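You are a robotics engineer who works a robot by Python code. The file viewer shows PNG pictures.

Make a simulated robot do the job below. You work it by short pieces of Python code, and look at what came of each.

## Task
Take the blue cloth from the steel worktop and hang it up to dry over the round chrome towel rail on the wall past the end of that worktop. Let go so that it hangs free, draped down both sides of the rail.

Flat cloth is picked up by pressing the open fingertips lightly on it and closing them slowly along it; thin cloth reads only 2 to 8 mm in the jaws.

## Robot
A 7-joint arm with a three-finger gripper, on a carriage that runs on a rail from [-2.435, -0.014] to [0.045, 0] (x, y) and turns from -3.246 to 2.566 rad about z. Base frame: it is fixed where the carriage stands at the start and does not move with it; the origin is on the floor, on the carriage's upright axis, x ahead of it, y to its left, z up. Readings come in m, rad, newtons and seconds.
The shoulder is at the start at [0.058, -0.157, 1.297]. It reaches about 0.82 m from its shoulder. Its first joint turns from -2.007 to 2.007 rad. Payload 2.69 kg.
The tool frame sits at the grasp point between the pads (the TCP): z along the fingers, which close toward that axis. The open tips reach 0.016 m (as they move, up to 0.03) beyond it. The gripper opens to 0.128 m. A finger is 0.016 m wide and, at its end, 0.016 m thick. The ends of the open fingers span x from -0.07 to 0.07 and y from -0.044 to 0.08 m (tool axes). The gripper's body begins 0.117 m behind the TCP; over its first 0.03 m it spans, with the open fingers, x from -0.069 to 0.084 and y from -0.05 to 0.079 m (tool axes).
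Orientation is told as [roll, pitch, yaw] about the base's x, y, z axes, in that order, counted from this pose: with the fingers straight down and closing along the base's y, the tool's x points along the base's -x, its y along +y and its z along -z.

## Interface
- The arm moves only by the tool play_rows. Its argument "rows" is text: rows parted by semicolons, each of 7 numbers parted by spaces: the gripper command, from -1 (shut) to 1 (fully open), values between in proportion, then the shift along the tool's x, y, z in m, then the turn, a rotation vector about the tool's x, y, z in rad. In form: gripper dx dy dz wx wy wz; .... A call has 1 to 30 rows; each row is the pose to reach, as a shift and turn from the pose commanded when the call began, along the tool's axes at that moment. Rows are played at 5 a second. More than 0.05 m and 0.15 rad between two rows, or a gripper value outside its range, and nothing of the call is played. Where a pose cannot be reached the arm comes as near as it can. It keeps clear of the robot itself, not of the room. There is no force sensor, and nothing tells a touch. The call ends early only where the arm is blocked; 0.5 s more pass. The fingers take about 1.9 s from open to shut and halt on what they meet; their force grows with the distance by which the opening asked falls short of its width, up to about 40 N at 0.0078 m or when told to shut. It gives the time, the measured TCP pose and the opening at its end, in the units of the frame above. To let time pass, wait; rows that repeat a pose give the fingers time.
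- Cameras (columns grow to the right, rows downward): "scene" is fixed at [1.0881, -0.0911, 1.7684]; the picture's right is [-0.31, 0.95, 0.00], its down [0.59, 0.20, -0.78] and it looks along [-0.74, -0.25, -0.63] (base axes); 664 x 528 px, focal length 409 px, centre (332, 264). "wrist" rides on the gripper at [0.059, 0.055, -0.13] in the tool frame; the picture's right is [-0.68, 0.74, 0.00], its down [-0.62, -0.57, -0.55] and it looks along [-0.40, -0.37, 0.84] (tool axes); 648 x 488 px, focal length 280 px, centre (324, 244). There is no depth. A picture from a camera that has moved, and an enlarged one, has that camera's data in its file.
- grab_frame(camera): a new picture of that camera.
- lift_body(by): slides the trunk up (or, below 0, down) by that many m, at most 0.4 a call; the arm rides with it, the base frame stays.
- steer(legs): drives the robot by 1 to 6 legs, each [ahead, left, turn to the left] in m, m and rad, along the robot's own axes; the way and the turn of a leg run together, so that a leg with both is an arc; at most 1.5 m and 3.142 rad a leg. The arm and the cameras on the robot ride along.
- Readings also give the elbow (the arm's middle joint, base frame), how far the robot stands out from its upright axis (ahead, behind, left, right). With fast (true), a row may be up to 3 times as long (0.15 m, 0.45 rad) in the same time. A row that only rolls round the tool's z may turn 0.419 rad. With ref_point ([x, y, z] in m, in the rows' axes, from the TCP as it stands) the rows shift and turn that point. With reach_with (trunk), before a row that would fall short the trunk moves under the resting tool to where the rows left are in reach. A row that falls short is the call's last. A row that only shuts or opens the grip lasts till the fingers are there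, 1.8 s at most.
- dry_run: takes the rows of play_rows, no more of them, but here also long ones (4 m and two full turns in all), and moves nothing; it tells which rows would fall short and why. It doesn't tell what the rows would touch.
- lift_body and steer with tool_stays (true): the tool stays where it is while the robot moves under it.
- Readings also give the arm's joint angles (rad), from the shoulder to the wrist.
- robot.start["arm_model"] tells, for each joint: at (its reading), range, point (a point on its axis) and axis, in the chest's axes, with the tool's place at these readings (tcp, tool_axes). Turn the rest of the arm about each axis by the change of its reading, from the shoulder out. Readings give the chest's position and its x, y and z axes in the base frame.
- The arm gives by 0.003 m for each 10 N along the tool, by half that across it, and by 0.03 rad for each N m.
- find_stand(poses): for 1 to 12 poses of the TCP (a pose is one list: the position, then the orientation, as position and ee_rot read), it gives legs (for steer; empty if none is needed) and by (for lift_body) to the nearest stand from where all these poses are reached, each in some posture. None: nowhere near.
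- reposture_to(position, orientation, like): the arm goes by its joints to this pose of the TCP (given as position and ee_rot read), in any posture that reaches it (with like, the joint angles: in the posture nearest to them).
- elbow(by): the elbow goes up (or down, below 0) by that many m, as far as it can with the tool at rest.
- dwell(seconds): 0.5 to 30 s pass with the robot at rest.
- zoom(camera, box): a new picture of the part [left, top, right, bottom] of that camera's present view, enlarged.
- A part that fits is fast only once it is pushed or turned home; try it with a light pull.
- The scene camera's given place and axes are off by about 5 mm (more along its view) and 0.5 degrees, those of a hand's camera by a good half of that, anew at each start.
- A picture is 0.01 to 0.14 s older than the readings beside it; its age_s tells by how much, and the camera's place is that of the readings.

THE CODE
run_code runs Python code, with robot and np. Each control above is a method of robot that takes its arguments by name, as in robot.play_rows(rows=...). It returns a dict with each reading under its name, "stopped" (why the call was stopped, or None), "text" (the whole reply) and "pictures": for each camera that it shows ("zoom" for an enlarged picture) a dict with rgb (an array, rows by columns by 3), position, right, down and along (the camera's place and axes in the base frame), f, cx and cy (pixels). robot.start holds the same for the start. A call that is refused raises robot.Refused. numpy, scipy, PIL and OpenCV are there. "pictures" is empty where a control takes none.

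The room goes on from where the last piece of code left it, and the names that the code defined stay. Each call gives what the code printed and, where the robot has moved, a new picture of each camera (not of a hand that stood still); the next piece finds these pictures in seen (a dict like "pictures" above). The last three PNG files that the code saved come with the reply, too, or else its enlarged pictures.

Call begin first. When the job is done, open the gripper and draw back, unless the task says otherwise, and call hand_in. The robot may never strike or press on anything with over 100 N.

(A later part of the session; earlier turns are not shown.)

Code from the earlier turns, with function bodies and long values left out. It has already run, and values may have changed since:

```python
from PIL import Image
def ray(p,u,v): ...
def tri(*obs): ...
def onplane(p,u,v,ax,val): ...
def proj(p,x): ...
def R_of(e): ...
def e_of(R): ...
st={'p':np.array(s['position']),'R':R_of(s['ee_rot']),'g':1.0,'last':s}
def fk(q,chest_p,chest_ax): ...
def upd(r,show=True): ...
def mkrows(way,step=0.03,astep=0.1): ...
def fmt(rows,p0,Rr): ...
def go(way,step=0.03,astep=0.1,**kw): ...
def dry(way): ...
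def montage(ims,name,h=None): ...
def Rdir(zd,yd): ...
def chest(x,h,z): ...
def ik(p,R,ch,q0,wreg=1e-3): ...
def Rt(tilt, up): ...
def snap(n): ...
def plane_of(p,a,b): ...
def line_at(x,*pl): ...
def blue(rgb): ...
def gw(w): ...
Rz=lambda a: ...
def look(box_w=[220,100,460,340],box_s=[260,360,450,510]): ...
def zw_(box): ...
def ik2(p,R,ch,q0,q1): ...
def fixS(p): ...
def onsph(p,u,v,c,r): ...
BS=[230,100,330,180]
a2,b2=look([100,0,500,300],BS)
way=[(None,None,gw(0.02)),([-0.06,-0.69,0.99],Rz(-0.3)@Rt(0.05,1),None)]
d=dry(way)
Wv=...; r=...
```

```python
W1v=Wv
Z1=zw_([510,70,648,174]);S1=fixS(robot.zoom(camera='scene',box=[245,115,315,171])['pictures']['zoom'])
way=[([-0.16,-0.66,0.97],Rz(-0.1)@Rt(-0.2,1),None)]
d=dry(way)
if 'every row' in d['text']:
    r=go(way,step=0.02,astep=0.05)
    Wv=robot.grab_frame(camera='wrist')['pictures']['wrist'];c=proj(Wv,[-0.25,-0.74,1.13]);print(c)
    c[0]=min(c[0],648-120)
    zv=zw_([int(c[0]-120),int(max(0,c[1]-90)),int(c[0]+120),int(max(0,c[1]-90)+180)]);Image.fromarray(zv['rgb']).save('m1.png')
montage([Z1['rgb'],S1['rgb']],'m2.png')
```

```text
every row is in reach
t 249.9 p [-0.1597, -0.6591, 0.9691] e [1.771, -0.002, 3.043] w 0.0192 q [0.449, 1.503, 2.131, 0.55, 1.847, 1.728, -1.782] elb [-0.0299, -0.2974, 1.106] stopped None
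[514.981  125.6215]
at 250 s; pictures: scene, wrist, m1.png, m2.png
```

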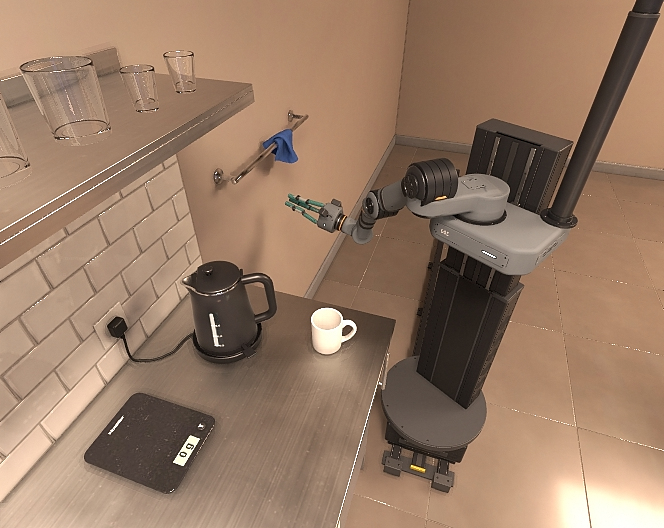

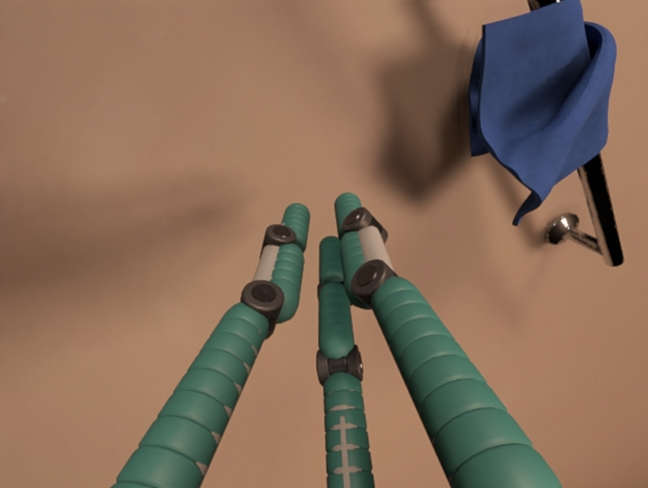

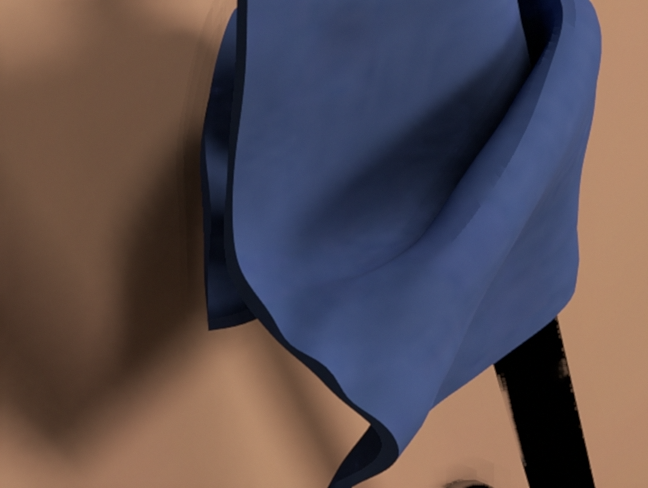

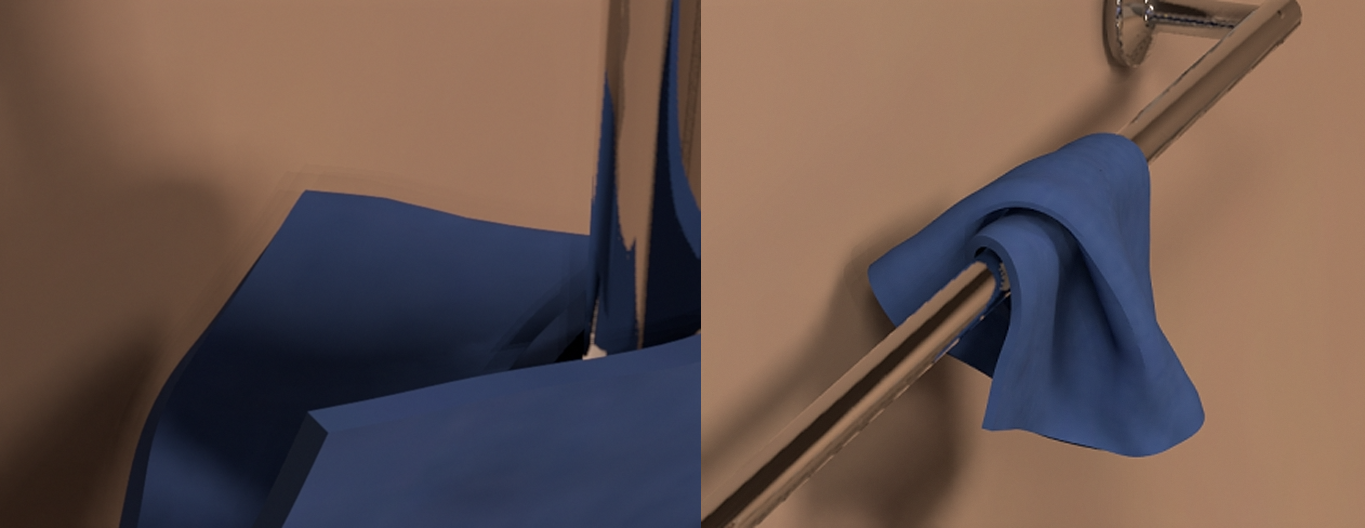

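```python
k=488/528
print('back +x corner',tri((W1v,525,220),(Wv,472,156)))
print('corner A',tri((W1v,546,278),(Wv,515,225)))
print('corner B',tri((W1v,576,288),(Wv,515,225)), tri((W1v,576,288),(Wv,541,205)))
print('front +x corner',tri((W1v,571,151),(Wv,484,25),(S1,985-701,430)))
print('pleat end',tri((Z1,305*k,190*k),(S1,868-701,270)))
print('front lowest', onplane(S1,1150-701,456,0,-0.245))
print('plate (wall) far',tri((Wv,561,228),(S1,1122-701,15)),'far end',tri((Wv,614,263),(S1,1290-701,8)),tri((Wv,614,263),(W1v,629,284)))
```

```text
back +x corner (array([-0.2489, -0.7454,  1.0927]), [0.001270830148835727, 0.0012708301488357652])
corner A (array([-0.3129, -0.7116,  1.0809]), [0.0007215702127559602, 0.0007215702127563769])
corner B (array([-0.2918, -0.6895,  1.0826]), [0.011503675497313683, 0.011503675497314125]) (array([-0.276 , -0.6805,  1.0896]), [0.001538125841216863, 0.001538125841217004])
front +x corner (array([-0.1594, -0.7234,  1.125 ]), [0.00209182355757272, 0.0010603683725793132, 0.0029052131828592475])
pleat end (array([-0.1964, -0.787 ,  1.1648]), [0.0016498227993774438, 0.0016498227993774592])
front lowest [-0.245  -0.6966  1.0788]
plate (wall) far (array([-0.4792, -0.7991,  1.1696]), [0.0025946364522301322, 0.0025946364522299913]) far end (array([-0.5064, -0.733 ,  1.1702]), [6.236239696703904e-05, 6.236239696695961e-05]) (array([-0.4972, -0.7272,  1.1678]), [0.001994137417740503, 0.0019941374177406684])
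at 250 s; pictures: none, as the robot has not moved
```

```python
def ext(w):
    r=w/2+0.008;return 0.030-0.068*(1-np.sqrt(1-((r-0.031)/0.068)**2))
print([round(ext(w),4) for w in (0.002,0.05,0.074,0.1,0.128)])
def tcp_for(xc,ytip,zlow,w):
    r=w/2+0.008;return np.array([xc,ytip+ext(w),zlow+0.008+r/2])
R1=Rt(0,1)
way=[([-0.2,-0.58,1.03],R1,None),([-0.236,-0.58,1.24],R1,gw(0.074)),(tcp_for(-0.236,-0.743,1.21,0.074),R1,None)]
d=dry(way)
if 'every row' in d['text']:
    r=go(way,step=0.02,astep=0.05)
    a2,b2=look([150,130,430,340],[245,105,325,169]);montage([a2['rgb'],b2['rgb']],'m1.png')
```

```text
[np.float64(0.0263), np.float64(0.03), np.float64(0.0285), np.float64(0.0244), np.float64(0.0162)]
every row is in reach
t 255.2 p [-0.2365, -0.7141, 1.2385] e [1.573, 0.001, -3.139] w 0.0735 q [0.382, 1.634, 1.23, 1.035, 1.646, 1.299, -1.164] elb [-0.0743, -0.3156, 1.3645] stopped None
at 255 s; pictures: scene, wrist, m1.png
```

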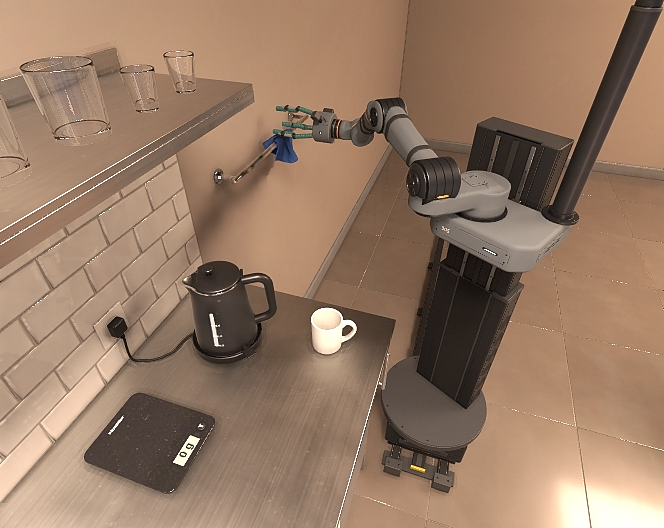

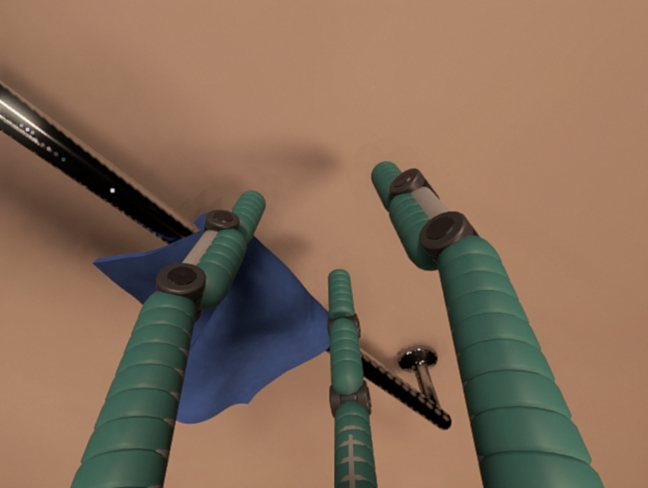

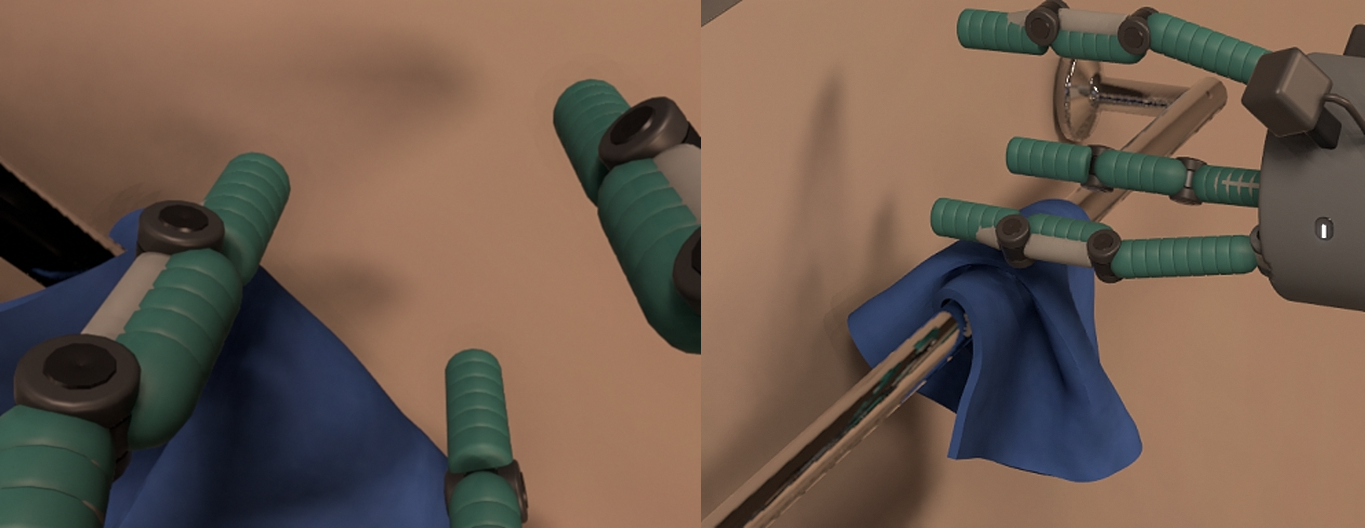

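```python
def tips_now(w=None):
    r_=st['last'];w=r_['grip_width'];p=np.array(r_['position']);R=R_of(r_['ee_rot']);rr=w/2+0.008
    return [p+R@np.array([rr*np.sin(a),rr*np.cos(a),ext(w)]) for a in (2*np.pi/3,-2*np.pi/3,0)]
T=tips_now();print(T)
obs=[(233,215),(308,154),(259,27)]
dv=np.mean([np.array(o)-proj(b2,t) for o,t in zip(obs,T)],0);print([np.array(o)-proj(b2,t) for o,t in zip(obs,T)],b2['f'])
DV=dv/b2['f']
def calS(p):
    q=dict(p);q['cx']=p['cx']+DV[0]*p['f'];q['cy']=p['cy']+DV[1]*p['f'];return q
bb=calS(b2)
print('rail',onplane(bb,30,503,1,-0.731),onplane(bb,510,92,1,-0.731),onplane(bb,200,357,1,-0.731))
for nm,uv in [('side edge top',(252,299)),('pleat edge',(278,265)),('-x edge',(358,200))]:
    print(nm,onplane(bb,*uv,1,-0.731))
print('wrist: side edge at rail',onplane(a2,122,250,1,-0.731), 'rail', onplane(seen['wrist'],0,107,1,-0.731),onplane(seen['wrist'],150,215,1,-0.731),onplane(seen['wrist'],445,421,1,-0.731))
print('top of cloth',[onplane(a2,*uv,1,-0.733) for uv in [(270,272),(340,340),(400,408),(445,455)]])
```

```text
[array([-0.1976, -0.7426,  1.2162]), array([-0.2752, -0.7428,  1.2161]), array([-0.2365, -0.7426,  1.2833])]
[array([  8.7316, -26.5806]), array([ 11.0228, -25.5704]), array([ 10.6393, -28.5501])] 3375.0
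rail [ 0.0222 -0.731   1.1839] [-0.4908 -0.731   1.1729] [-0.1305 -0.731   1.1808]
side edge top [-0.1839 -0.731   1.1853]
pleat edge [-0.212  -0.731   1.1898]
-x edge [-0.3002 -0.731   1.1868]
wrist: side edge at rail [-0.193  -0.731   1.1766] rail [-0.0869 -0.731   1.168 ] [-0.1634 -0.731   1.1672] [-0.4979 -0.731   1.1706]
top of cloth [array([-0.2248, -0.733 ,  1.1987]), array([-0.2546, -0.733 ,  1.1956]), array([-0.2871, -0.733 ,  1.1896]), array([-0.3135, -0.733 ,  1.1858])]
at 255 s; pictures: none, as the robot has not moved
```

```python
ims=[];wi=[]
for zl in [1.192,1.186]:
    r=go([(tcp_for(-0.236,-0.743,zl,0.074),R1,None,3)],step=0.006)
    print('cmd',st['p'])
    a2,b2=look([170,140,410,320],[252,115,312,163]);ims.append(b2['rgb']);wi.append(a2['rgb'])
montage(ims,'m1.png');montage(wi,'m2.png')
```

```text
t 256.4 p [-0.2357, -0.7147, 1.2224] e [1.571, -0.001, -3.141] w 0.0735 q [0.38, 1.632, 1.271, 1.023, 1.658, 1.309, -1.197] elb [-0.0755, -0.3178, 1.3489] stopped None
cmd [-0.236  -0.7145  1.2225]
t 257.2 p [-0.2361, -0.7146, 1.2165] e [1.573, 0.001, -3.141] w 0.0735 q [0.386, 1.627, 1.283, 1.016, 1.66, 1.312, -1.206] elb [-0.0786, -0.3198, 1.3473] stopped None
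cmd [-0.236  -0.7145  1.2165]
at 258 s; pictures: scene, wrist, m1.png, m2.png
```

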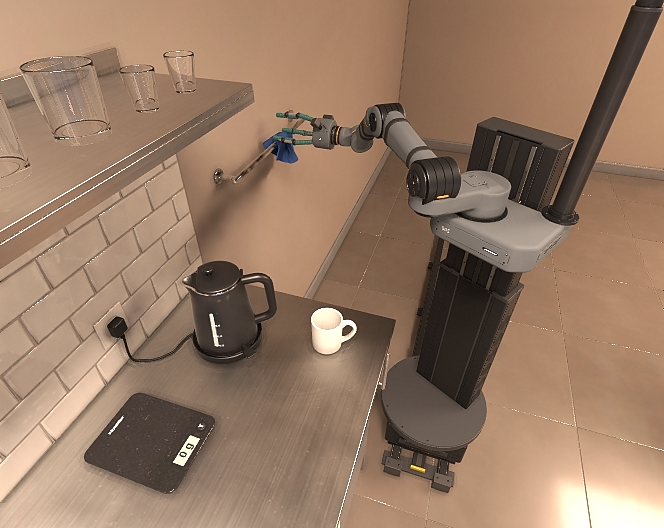

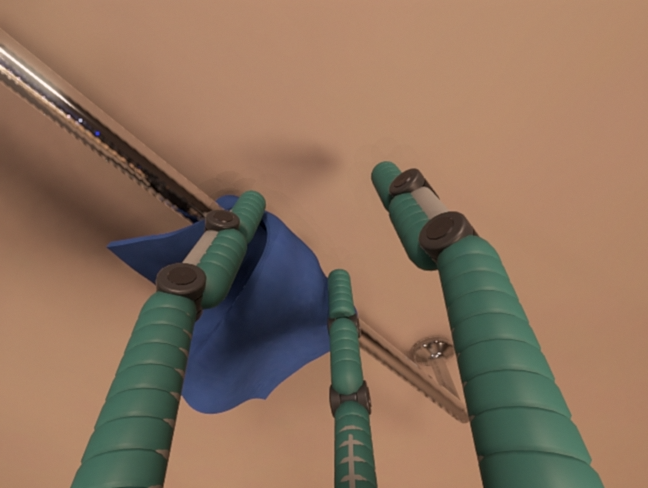

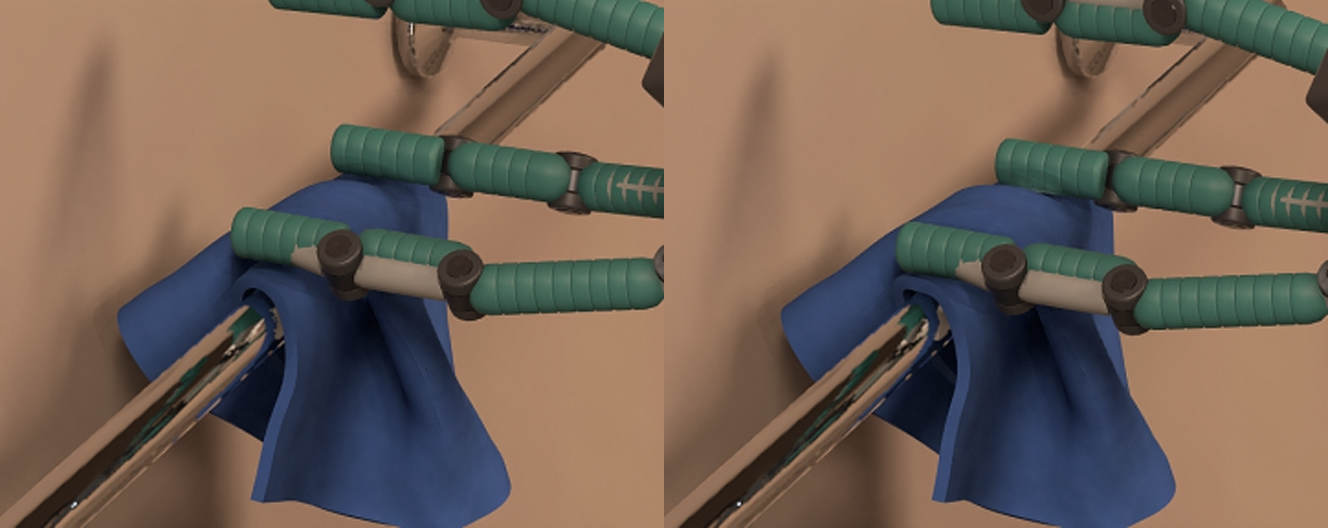

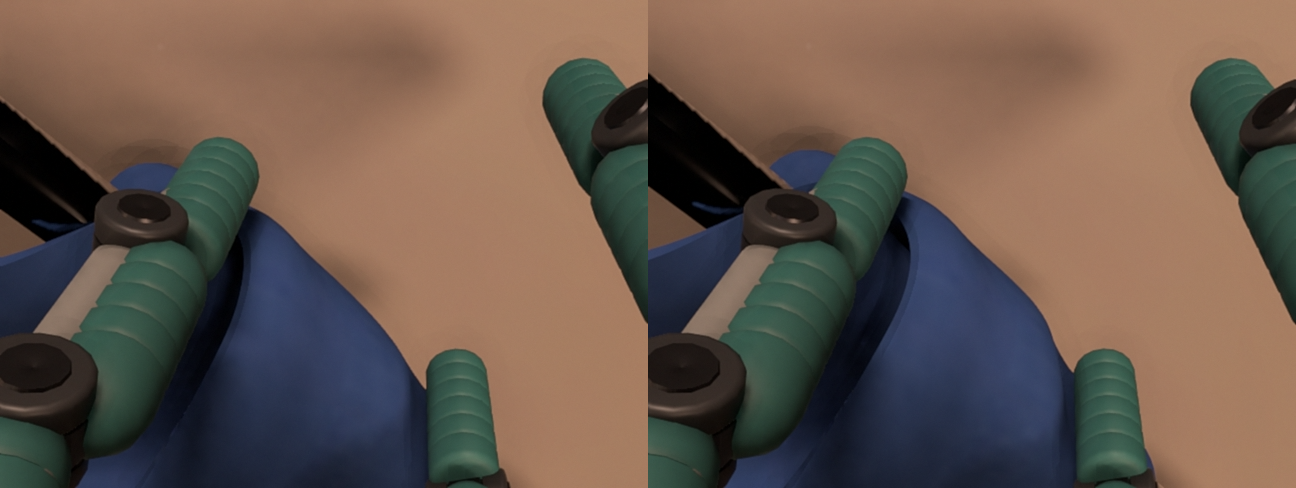

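```python
ims=[];wi=[]
r=go([(tcp_for(-0.236,-0.743,1.183,0.074),R1,None,3)],step=0.006);print('cmd',st['p'])
a2,b2=look([150,120,450,345],[245,110,320,170]);ims.append(b2['rgb']);wi.append(a2['rgb'])
way=[(tcp_for(-0.236,-0.743,1.183,w),R1,gw(w),1) for w in [0.08,0.086,0.092,0.098]]
r=go(way);print('cmd',st['p'])
a2,b2=look([150,120,450,345],[245,110,320,170]);ims.append(b2['rgb']);wi.append(a2['rgb'])
montage(ims,'m1.png');montage(wi,'m2.png')
```

```text
t 258.5 p [-0.2372, -0.7148, 1.2158] e [1.576, 0.0, -3.142] w 0.0733 q [0.386, 1.627, 1.29, 1.012, 1.662, 1.318, -1.21] elb [-0.077, -0.3183, 1.3439] stopped None
cmd [-0.236  -0.7145  1.2135]
t 259.8 p [-0.2375, -0.7186, 1.2205] e [1.574, 0.002, -3.14] w 0.0976 q [0.393, 1.616, 1.279, 1.012, 1.663, 1.307, -1.196] elb [-0.0774, -0.3196, 1.3459] stopped None
cmd [-0.236  -0.7182  1.2195]
at 260 s; pictures: scene, wrist, m1.png, m2.png
```

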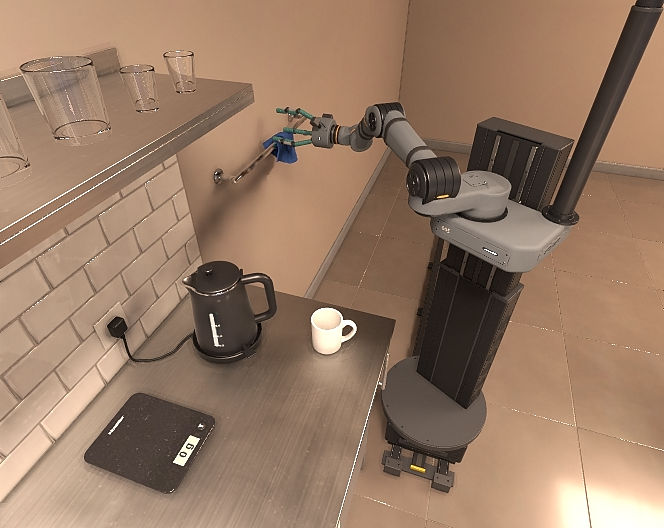

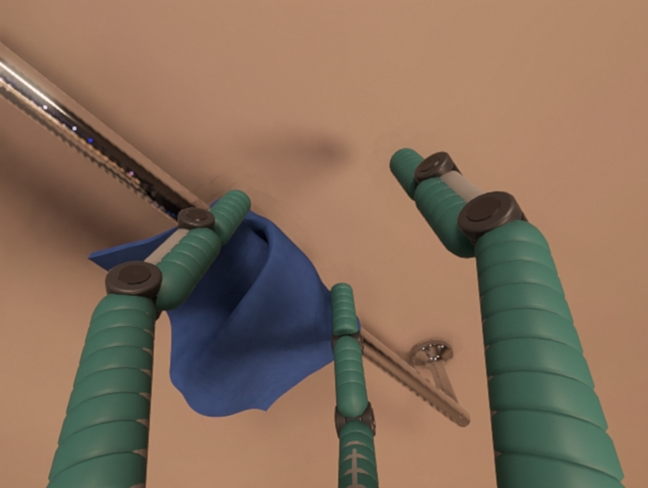

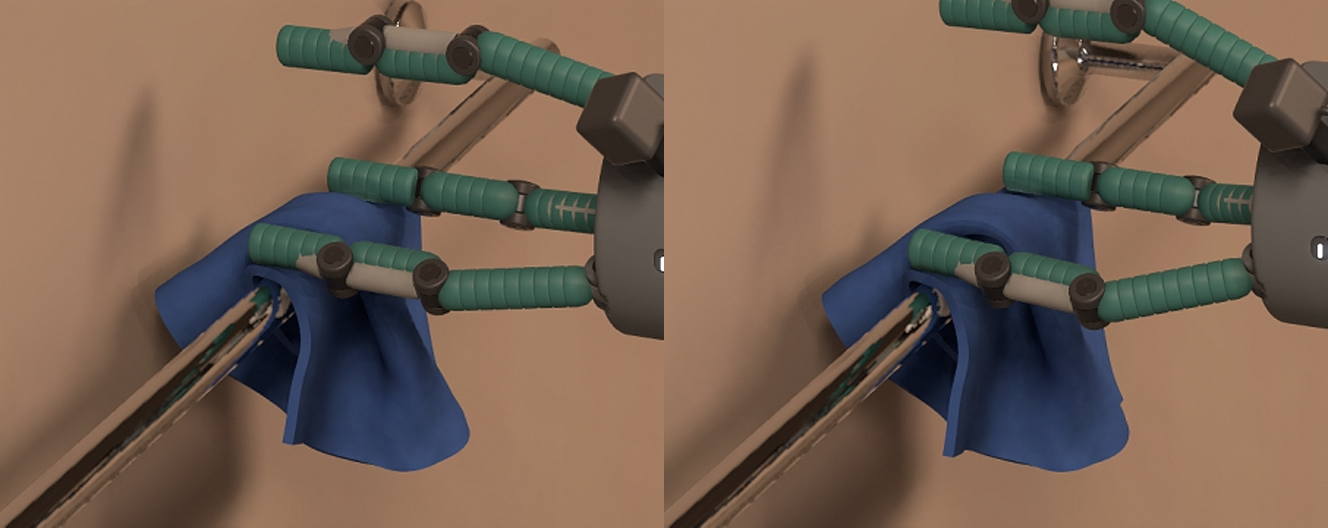

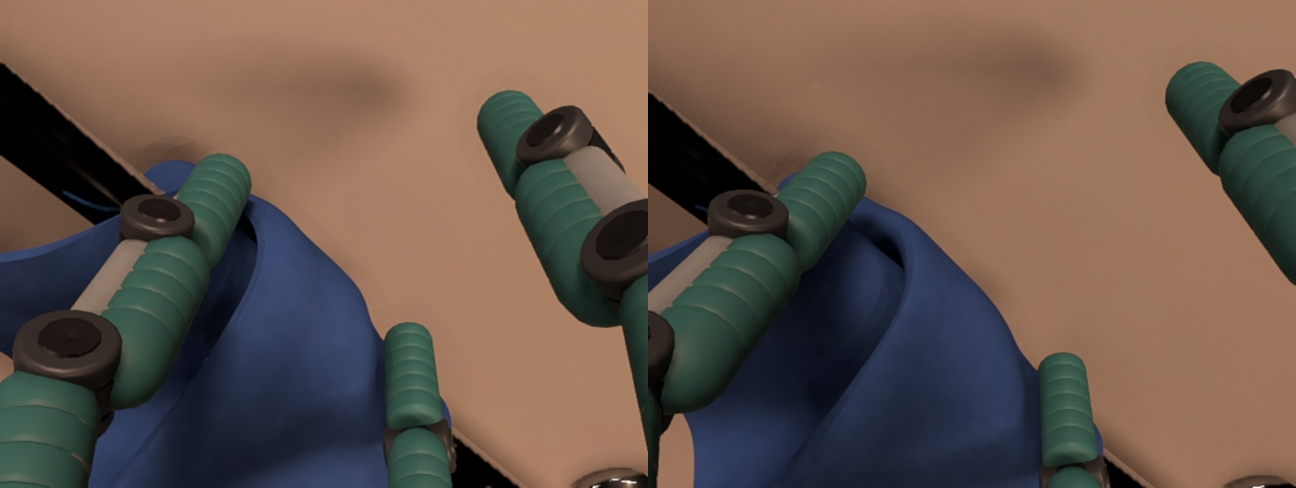

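```python
way=[(tcp_for(-0.236,-0.743,1.183,w),R1,gw(w),1) for w in [0.104,0.11,0.116,0.122,0.128]]
r=go(way);print('cmd',st['p'])
a2,b2=look([60,120,450,412],[245,110,320,170]);montage([a2['rgb'],b2['rgb']],'m1.png')
```

```text
t 261.4 p [-0.2361, -0.727, 1.2264] e [1.572, -0.002, -3.14] w 0.1278 q [0.41, 1.583, 1.271, 1.0, 1.67, 1.283, -1.175] elb [-0.0785, -0.3251, 1.351] stopped None
cmd [-0.236  -0.7268  1.227 ]
at 262 s; pictures: scene, wrist, m1.png
```

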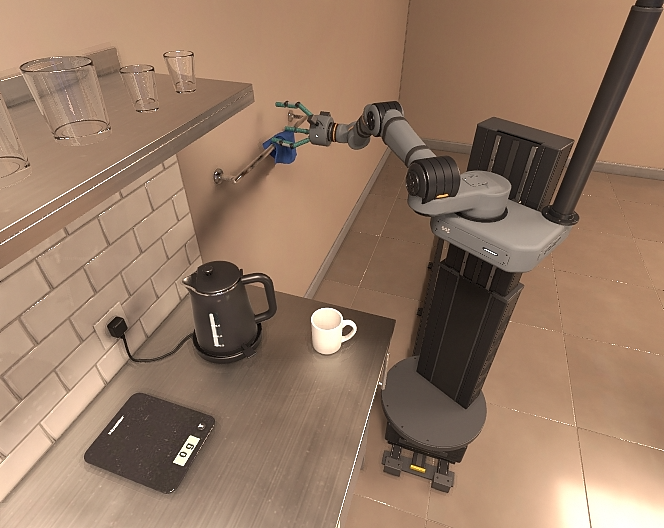

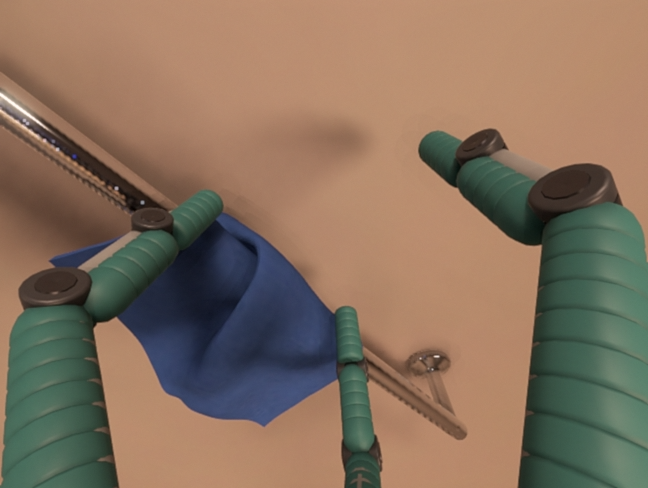

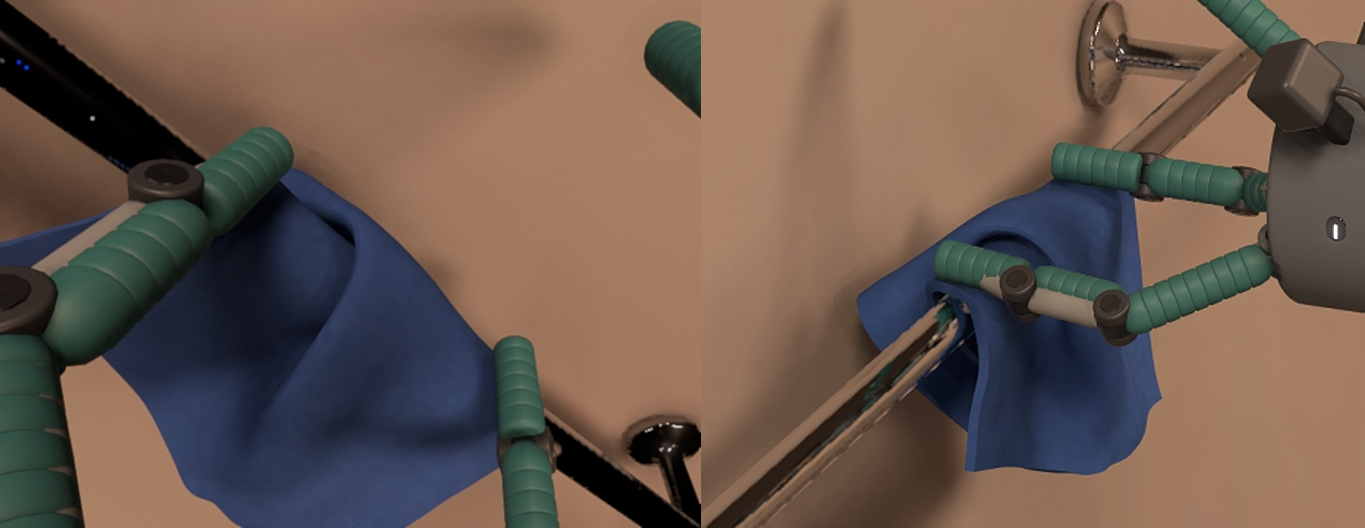

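```python
r=go([(tcp_for(-0.236,-0.743,1.21,0.128),R1,1,3),(tcp_for(-0.236,-0.743,1.215,0.08),R1,gw(0.08),4)])
a2,b2=look([60,120,450,412],[245,110,320,170]);montage([a2['rgb'],b2['rgb']],'m1.png')
```

```text
t 263.5 p [-0.2379, -0.7149, 1.2462] e [1.571, -0.002, 3.141] w 0.0796 q [0.377, 1.637, 1.21, 1.044, 1.646, 1.288, -1.152] elb [-0.0716, -0.3163, 1.3693] stopped None
at 264 s; pictures: scene, wrist, m1.png
```

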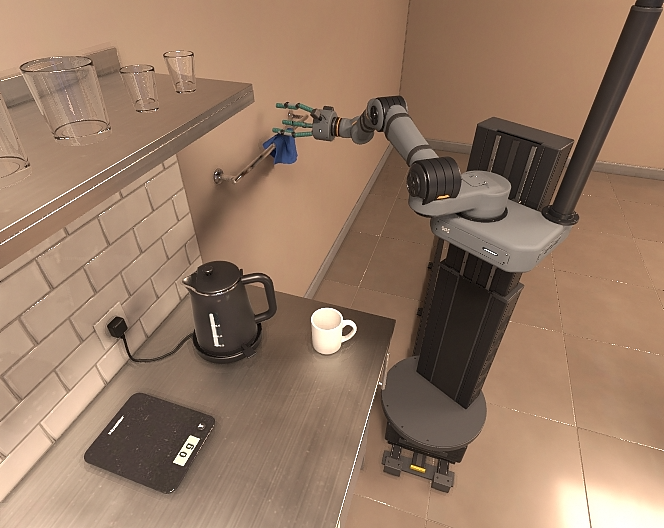

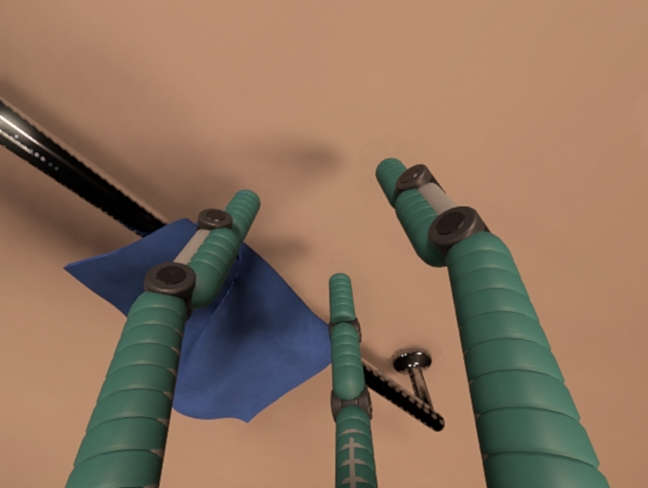

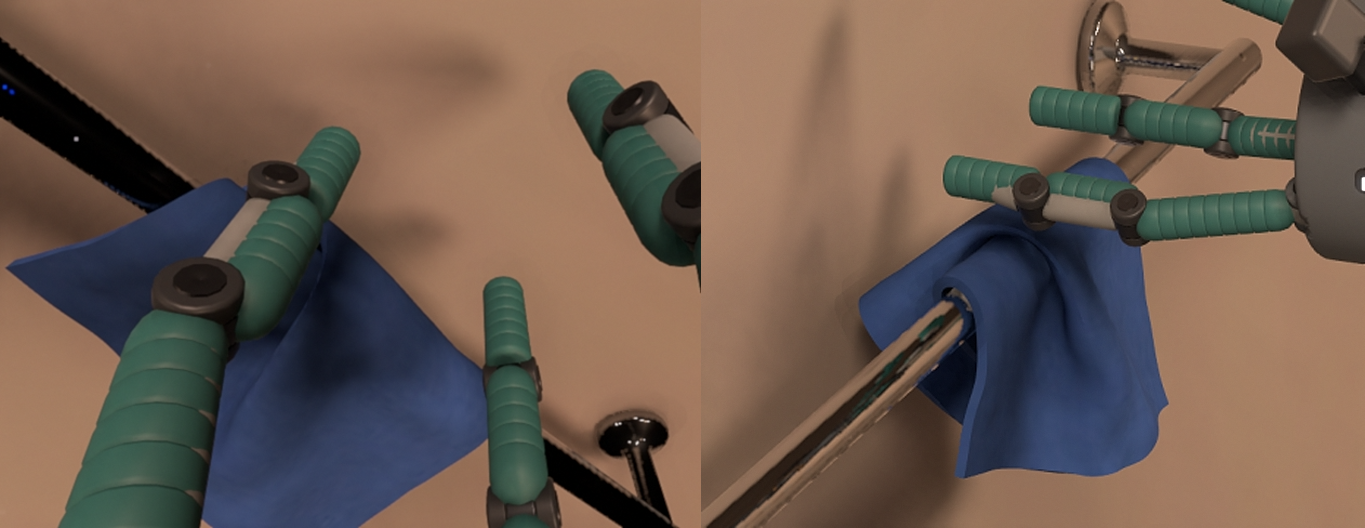

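```python
xc=-0.233
r=go([(tcp_for(xc,-0.743,1.195,0.08),R1,None,2),(tcp_for(xc,-0.743,1.1835,0.08),R1,None,4)],step=0.008);print('cmd',st['p'])
way=[(tcp_for(xc,-0.743,1.183,w),R1,gw(w),1) for w in [0.086,0.092,0.098,0.104,0.11]]
r=go(way);print('cmd',st['p'])
a2,b2=look([60,120,450,412],[245,110,320,170]);montage([a2['rgb'],b2['rgb']],'m1.png')
```

```text
t 265.3 p [-0.235, -0.7158, 1.2166] e [1.576, -0.002, -3.142] w 0.0793 q [0.377, 1.634, 1.285, 1.019, 1.663, 1.316, -1.213] elb [-0.0754, -0.3169, 1.3473] stopped None
cmd [-0.233  -0.7152  1.2155]
t 266.5 p [-0.234, -0.721, 1.2231] e [1.57, -0.003, -3.142] w 0.1098 q [0.387, 1.614, 1.271, 1.016, 1.669, 1.295, -1.192] elb [-0.0771, -0.3212, 1.3518] stopped None
cmd [-0.233  -0.721   1.2225]
at 267 s; pictures: scene, wrist, m1.png
```

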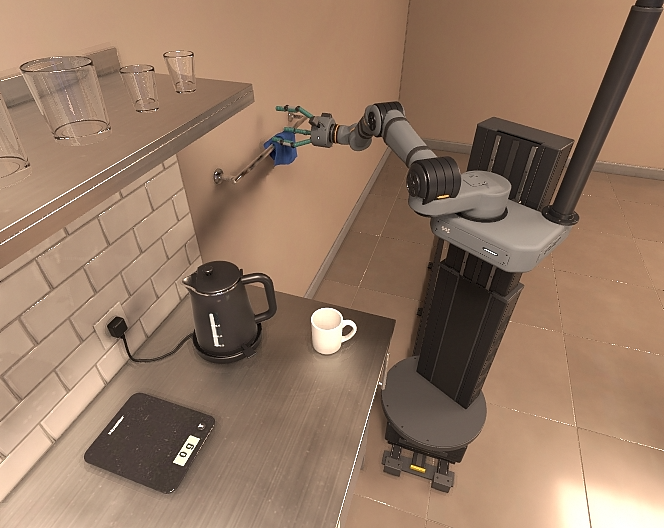

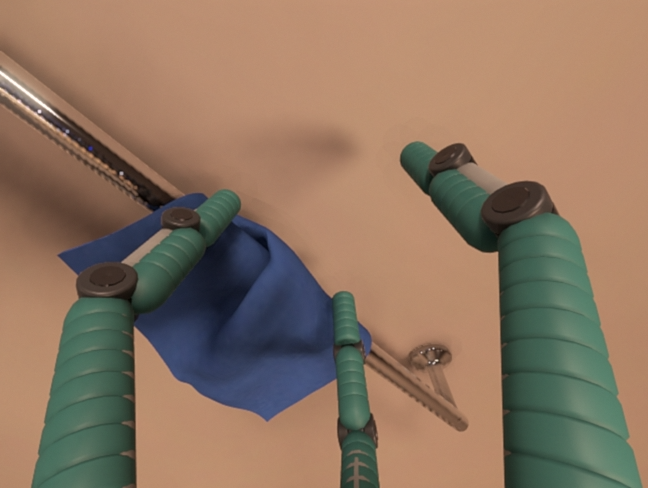

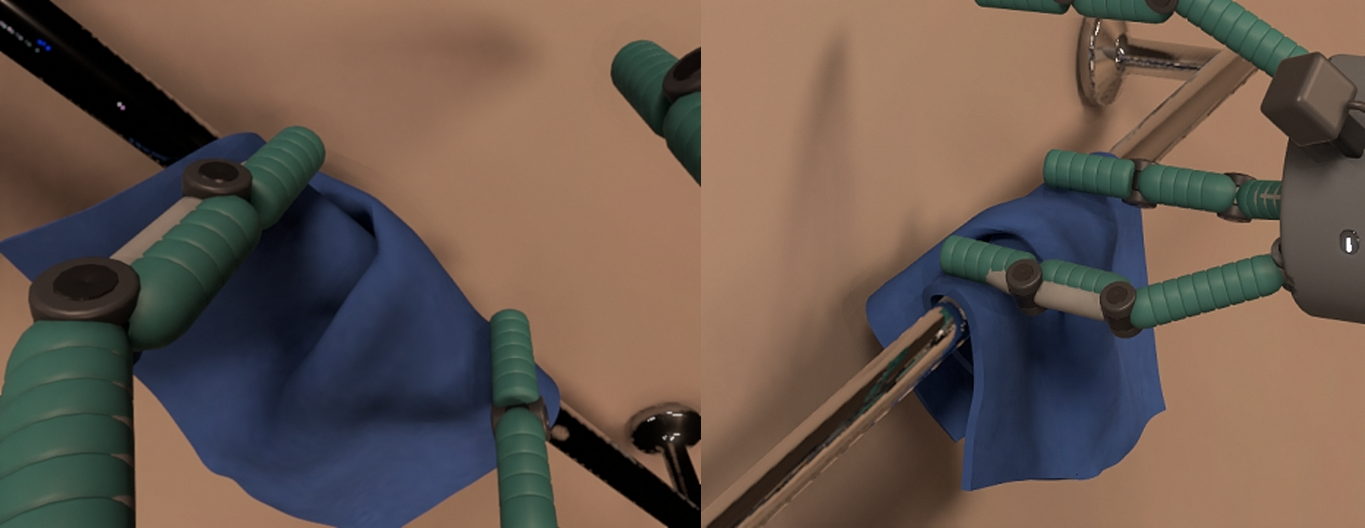

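```python
way=[(tcp_for(xc,-0.743,1.183,w),R1,gw(w),1) for w in [0.116,0.122,0.128]]
r=go(way);print('cmd',st['p'])
a1,b1=look([30,120,450,436],[245,110,320,170])
r=go([(tcp_for(xc,-0.743,1.21,0.128),R1,1,3),(tcp_for(xc,-0.743,1.22,0.085),R1,gw(0.085),4)])
a2,b2=look([30,120,450,436],[245,110,320,170]);montage([a1['rgb'],b1['rgb']],'m1.png');montage([a2['rgb'],b2['rgb']],'m2.png')
```

```text
t 268.3 p [-0.2333, -0.7274, 1.2281] e [1.572, 0.003, 3.14] w 0.1282 q [0.398, 1.59, 1.264, 1.011, 1.679, 1.278, -1.173] elb [-0.0752, -0.3276, 1.3522] stopped None
cmd [-0.233  -0.7268  1.227 ]
t 270.7 p [-0.2325, -0.7158, 1.2534] e [1.571, -0.003, 3.139] w 0.0849 q [0.368, 1.637, 1.194, 1.054, 1.655, 1.276, -1.143] elb [-0.0716, -0.3152, 1.3686] stopped None
at 271 s; pictures: scene, wrist, m1.png, m2.png
```

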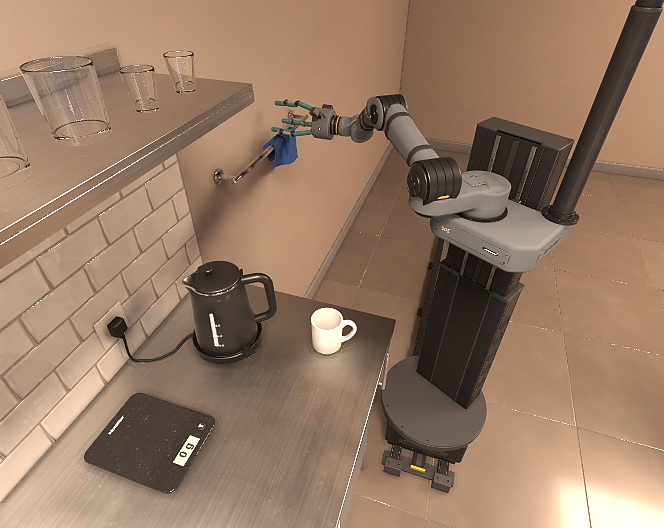

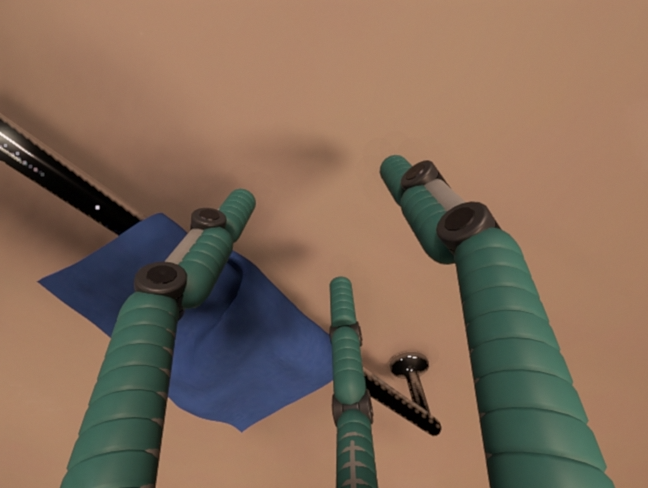

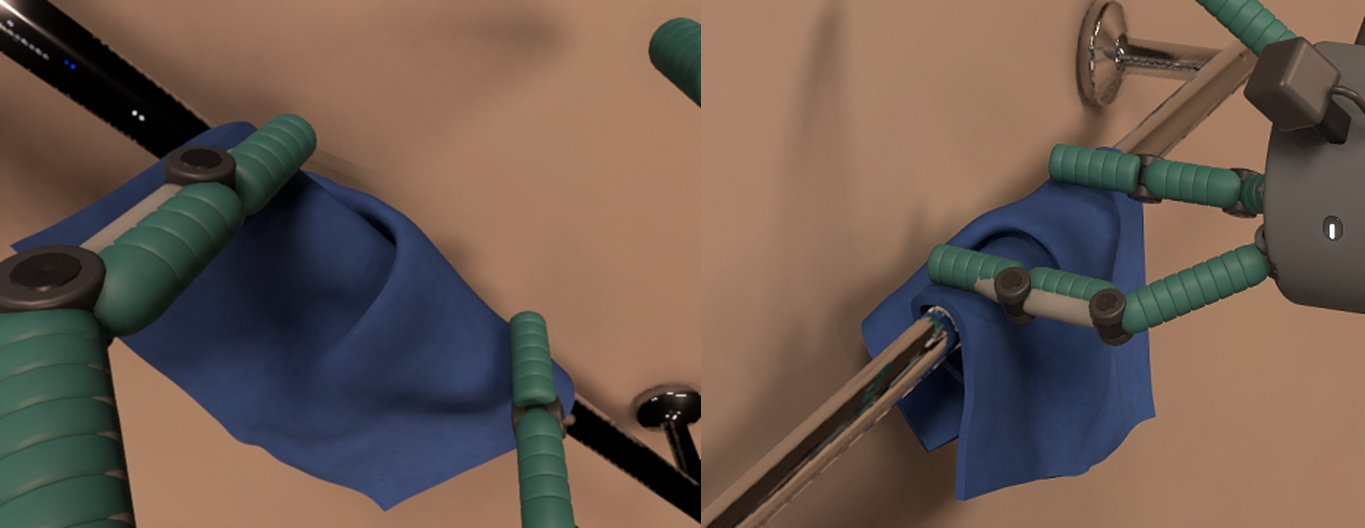

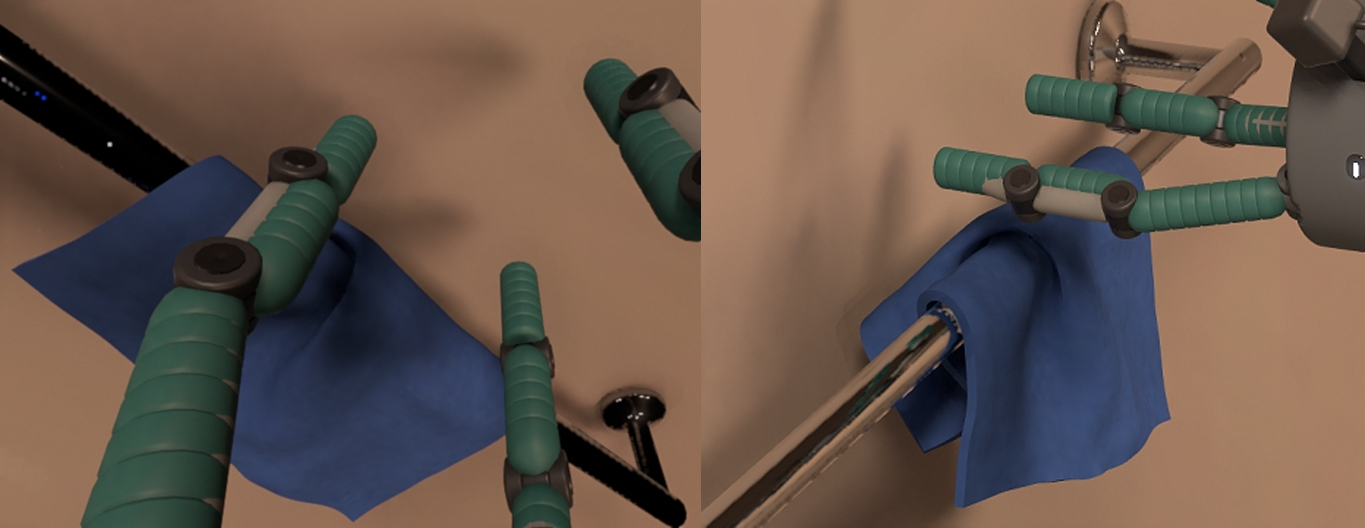

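```python
bb=calS(b2);k=488/528
print('front +x',tri((bb,259,507),(a2,13*k,269*k)))
print('front -x',tri((bb,468,419),(a2,354*k,521*k)))
print('+x edge top',tri((bb,232,291),(a2,217*k,156*k)))
print('-x edge top',onplane(bb,410,148,1,-0.731))
print('pleat edge',onplane(bb,315,230,1,-0.731))
for y in [-0.74,-0.755,-0.77]: print('back +x corner',onplane(bb,222,451,1,y),'pleat end',onplane(bb,160,328,1,y-0.02))
```

```text
front +x (array([-0.1387, -0.7196,  1.1037]), [0.0030422493059544006, 0.0030422493059543134])
front -x (array([-0.3311, -0.7081,  1.0613]), [0.002660723109771404, 0.0026607231097713485])
+x edge top (array([-0.1642, -0.7372,  1.1842]), [0.0014855729205666519, 0.0014855729205665367])
-x edge top [-0.3311 -0.731   1.1851]
pleat edge [-0.2301 -0.731   1.1865]
back +x corner [-0.1451 -0.74    1.1244] pleat end [-0.1413 -0.76    1.1761]
back +x corner [-0.1736 -0.755   1.1095] pleat end [-0.1688 -0.775   1.1629]
back +x corner [-0.2021 -0.77    1.0946] pleat end [-0.1964 -0.79    1.1496]
at 271 s; pictures: none, as the robot has not moved
```

```python
xc=-0.237;yt=-0.739
r=go([(tcp_for(xc,yt,1.2,0.088),R1,gw(0.088),3),(tcp_for(xc,yt,1.183,0.088),R1,None,5)],step=0.008);print('cmd',st['p'])
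way=[(tcp_for(xc,yt,1.1825,w),R1,gw(w),1) for w in [0.094,0.10,0.106,0.112,0.118,0.123,0.128]]
r=go(way);print('cmd',st['p'])
a2,b2=look([0,120,450,458],[245,110,320,170]);montage([a2['rgb'],b2['rgb']],'m1.png')
```

```text
t 272.7 p [-0.238, -0.7117, 1.2184] e [1.573, -0.002, 3.14] w 0.0887 q [0.38, 1.639, 1.278, 1.023, 1.656, 1.319, -1.21] elb [-0.0799, -0.3172, 1.3483] stopped None
cmd [-0.237  -0.7123  1.217 ]
t 274.6 p [-0.2376, -0.7219, 1.228] e [1.575, -0.001, -3.139] w 0.1271 q [0.408, 1.593, 1.269, 1.005, 1.663, 1.293, -1.176] elb [-0.0758, -0.3229, 1.3493] stopped None
cmd [-0.237  -0.7228  1.2265]
at 275 s; pictures: scene, wrist, m1.png
```

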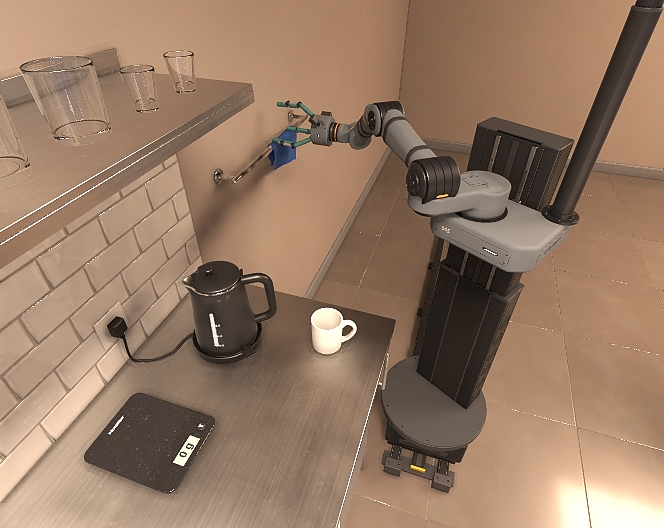

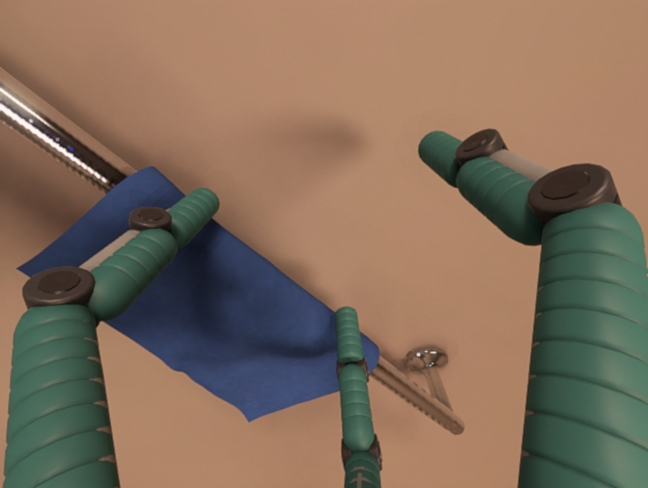

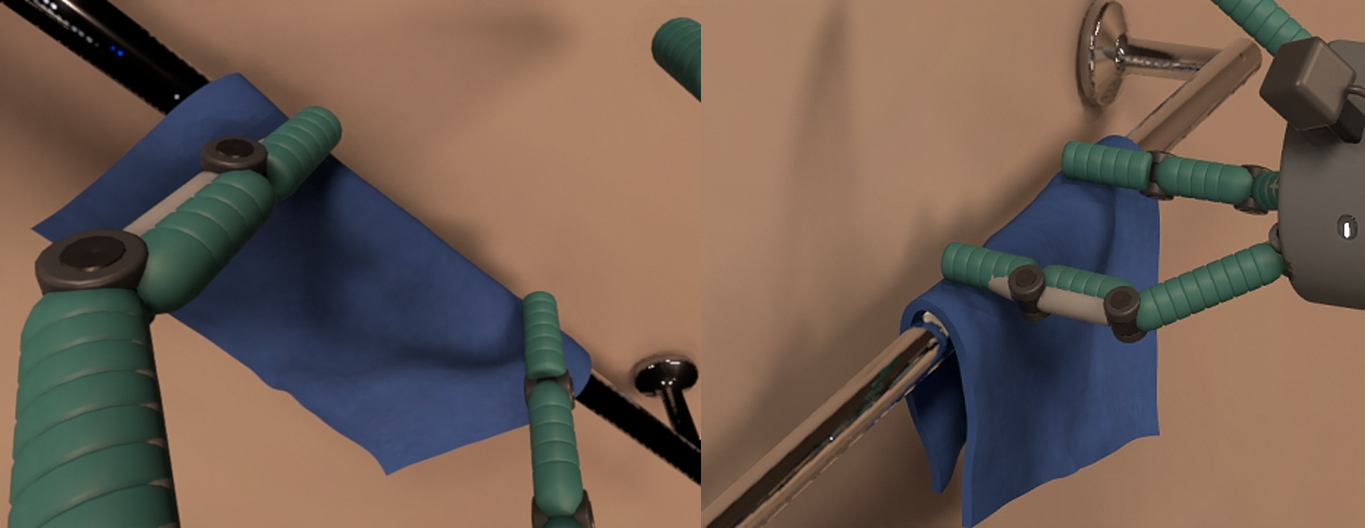

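```python
bb=calS(b2)
f1=tri((bb,267,527),(a2,32*k,229*k));f2=tri((bb,458,435),(a2,387*k,474*k))
e1=tri((bb,218,299),(a2,238*k,76*k));e2=onplane(bb,415,138,1,-0.731)
print('front +x',f1,'\nfront -x',f2,'\n',e1,e2)
print('back +x',[onplane(bb,236,492,1,y) for y in (-0.73,-0.74,-0.75)])
```

```text
front +x (array([-0.1348, -0.7156,  1.0976]), [0.002350072196462003, 0.0023500721964621798]) 
front -x (array([-0.3283, -0.7133,  1.0542]), [0.0017652521520215218, 0.0017652521520214145]) 
 (array([-0.152 , -0.7374,  1.1854]), [0.001753032178081152, 0.0017530321780810493]) [-0.3371 -0.731   1.1874]
back +x [array([-0.1345, -0.73  ,  1.1126]), array([-0.1537, -0.74  ,  1.1023]), array([-0.1728, -0.75  ,  1.0921])]
at 275 s; pictures: none, as the robot has not moved
```

```python
pc=tcp_for(xc,yt,1.1825,0.128)
r=go([(pc+[-0.001,-0.011,0],Rz(0.1)@R1,1,6)]);print('cmd',st['p'])
a2,b2=look([0,120,450,458],[245,110,325,174]);montage([a2['rgb'],b2['rgb']],'m1.png')
```

```text
t 277.9 p [-0.2392, -0.7313, 1.2284] e [1.576, 0.001, -3.048] w 0.1276 q [0.541, 1.477, 1.304, 0.92, 1.536, 1.363, -1.115] elb [-0.0999, -0.3322, 1.3378] stopped None
cmd [-0.238  -0.7338  1.2265]
at 279 s; pictures: scene, wrist, m1.png
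```

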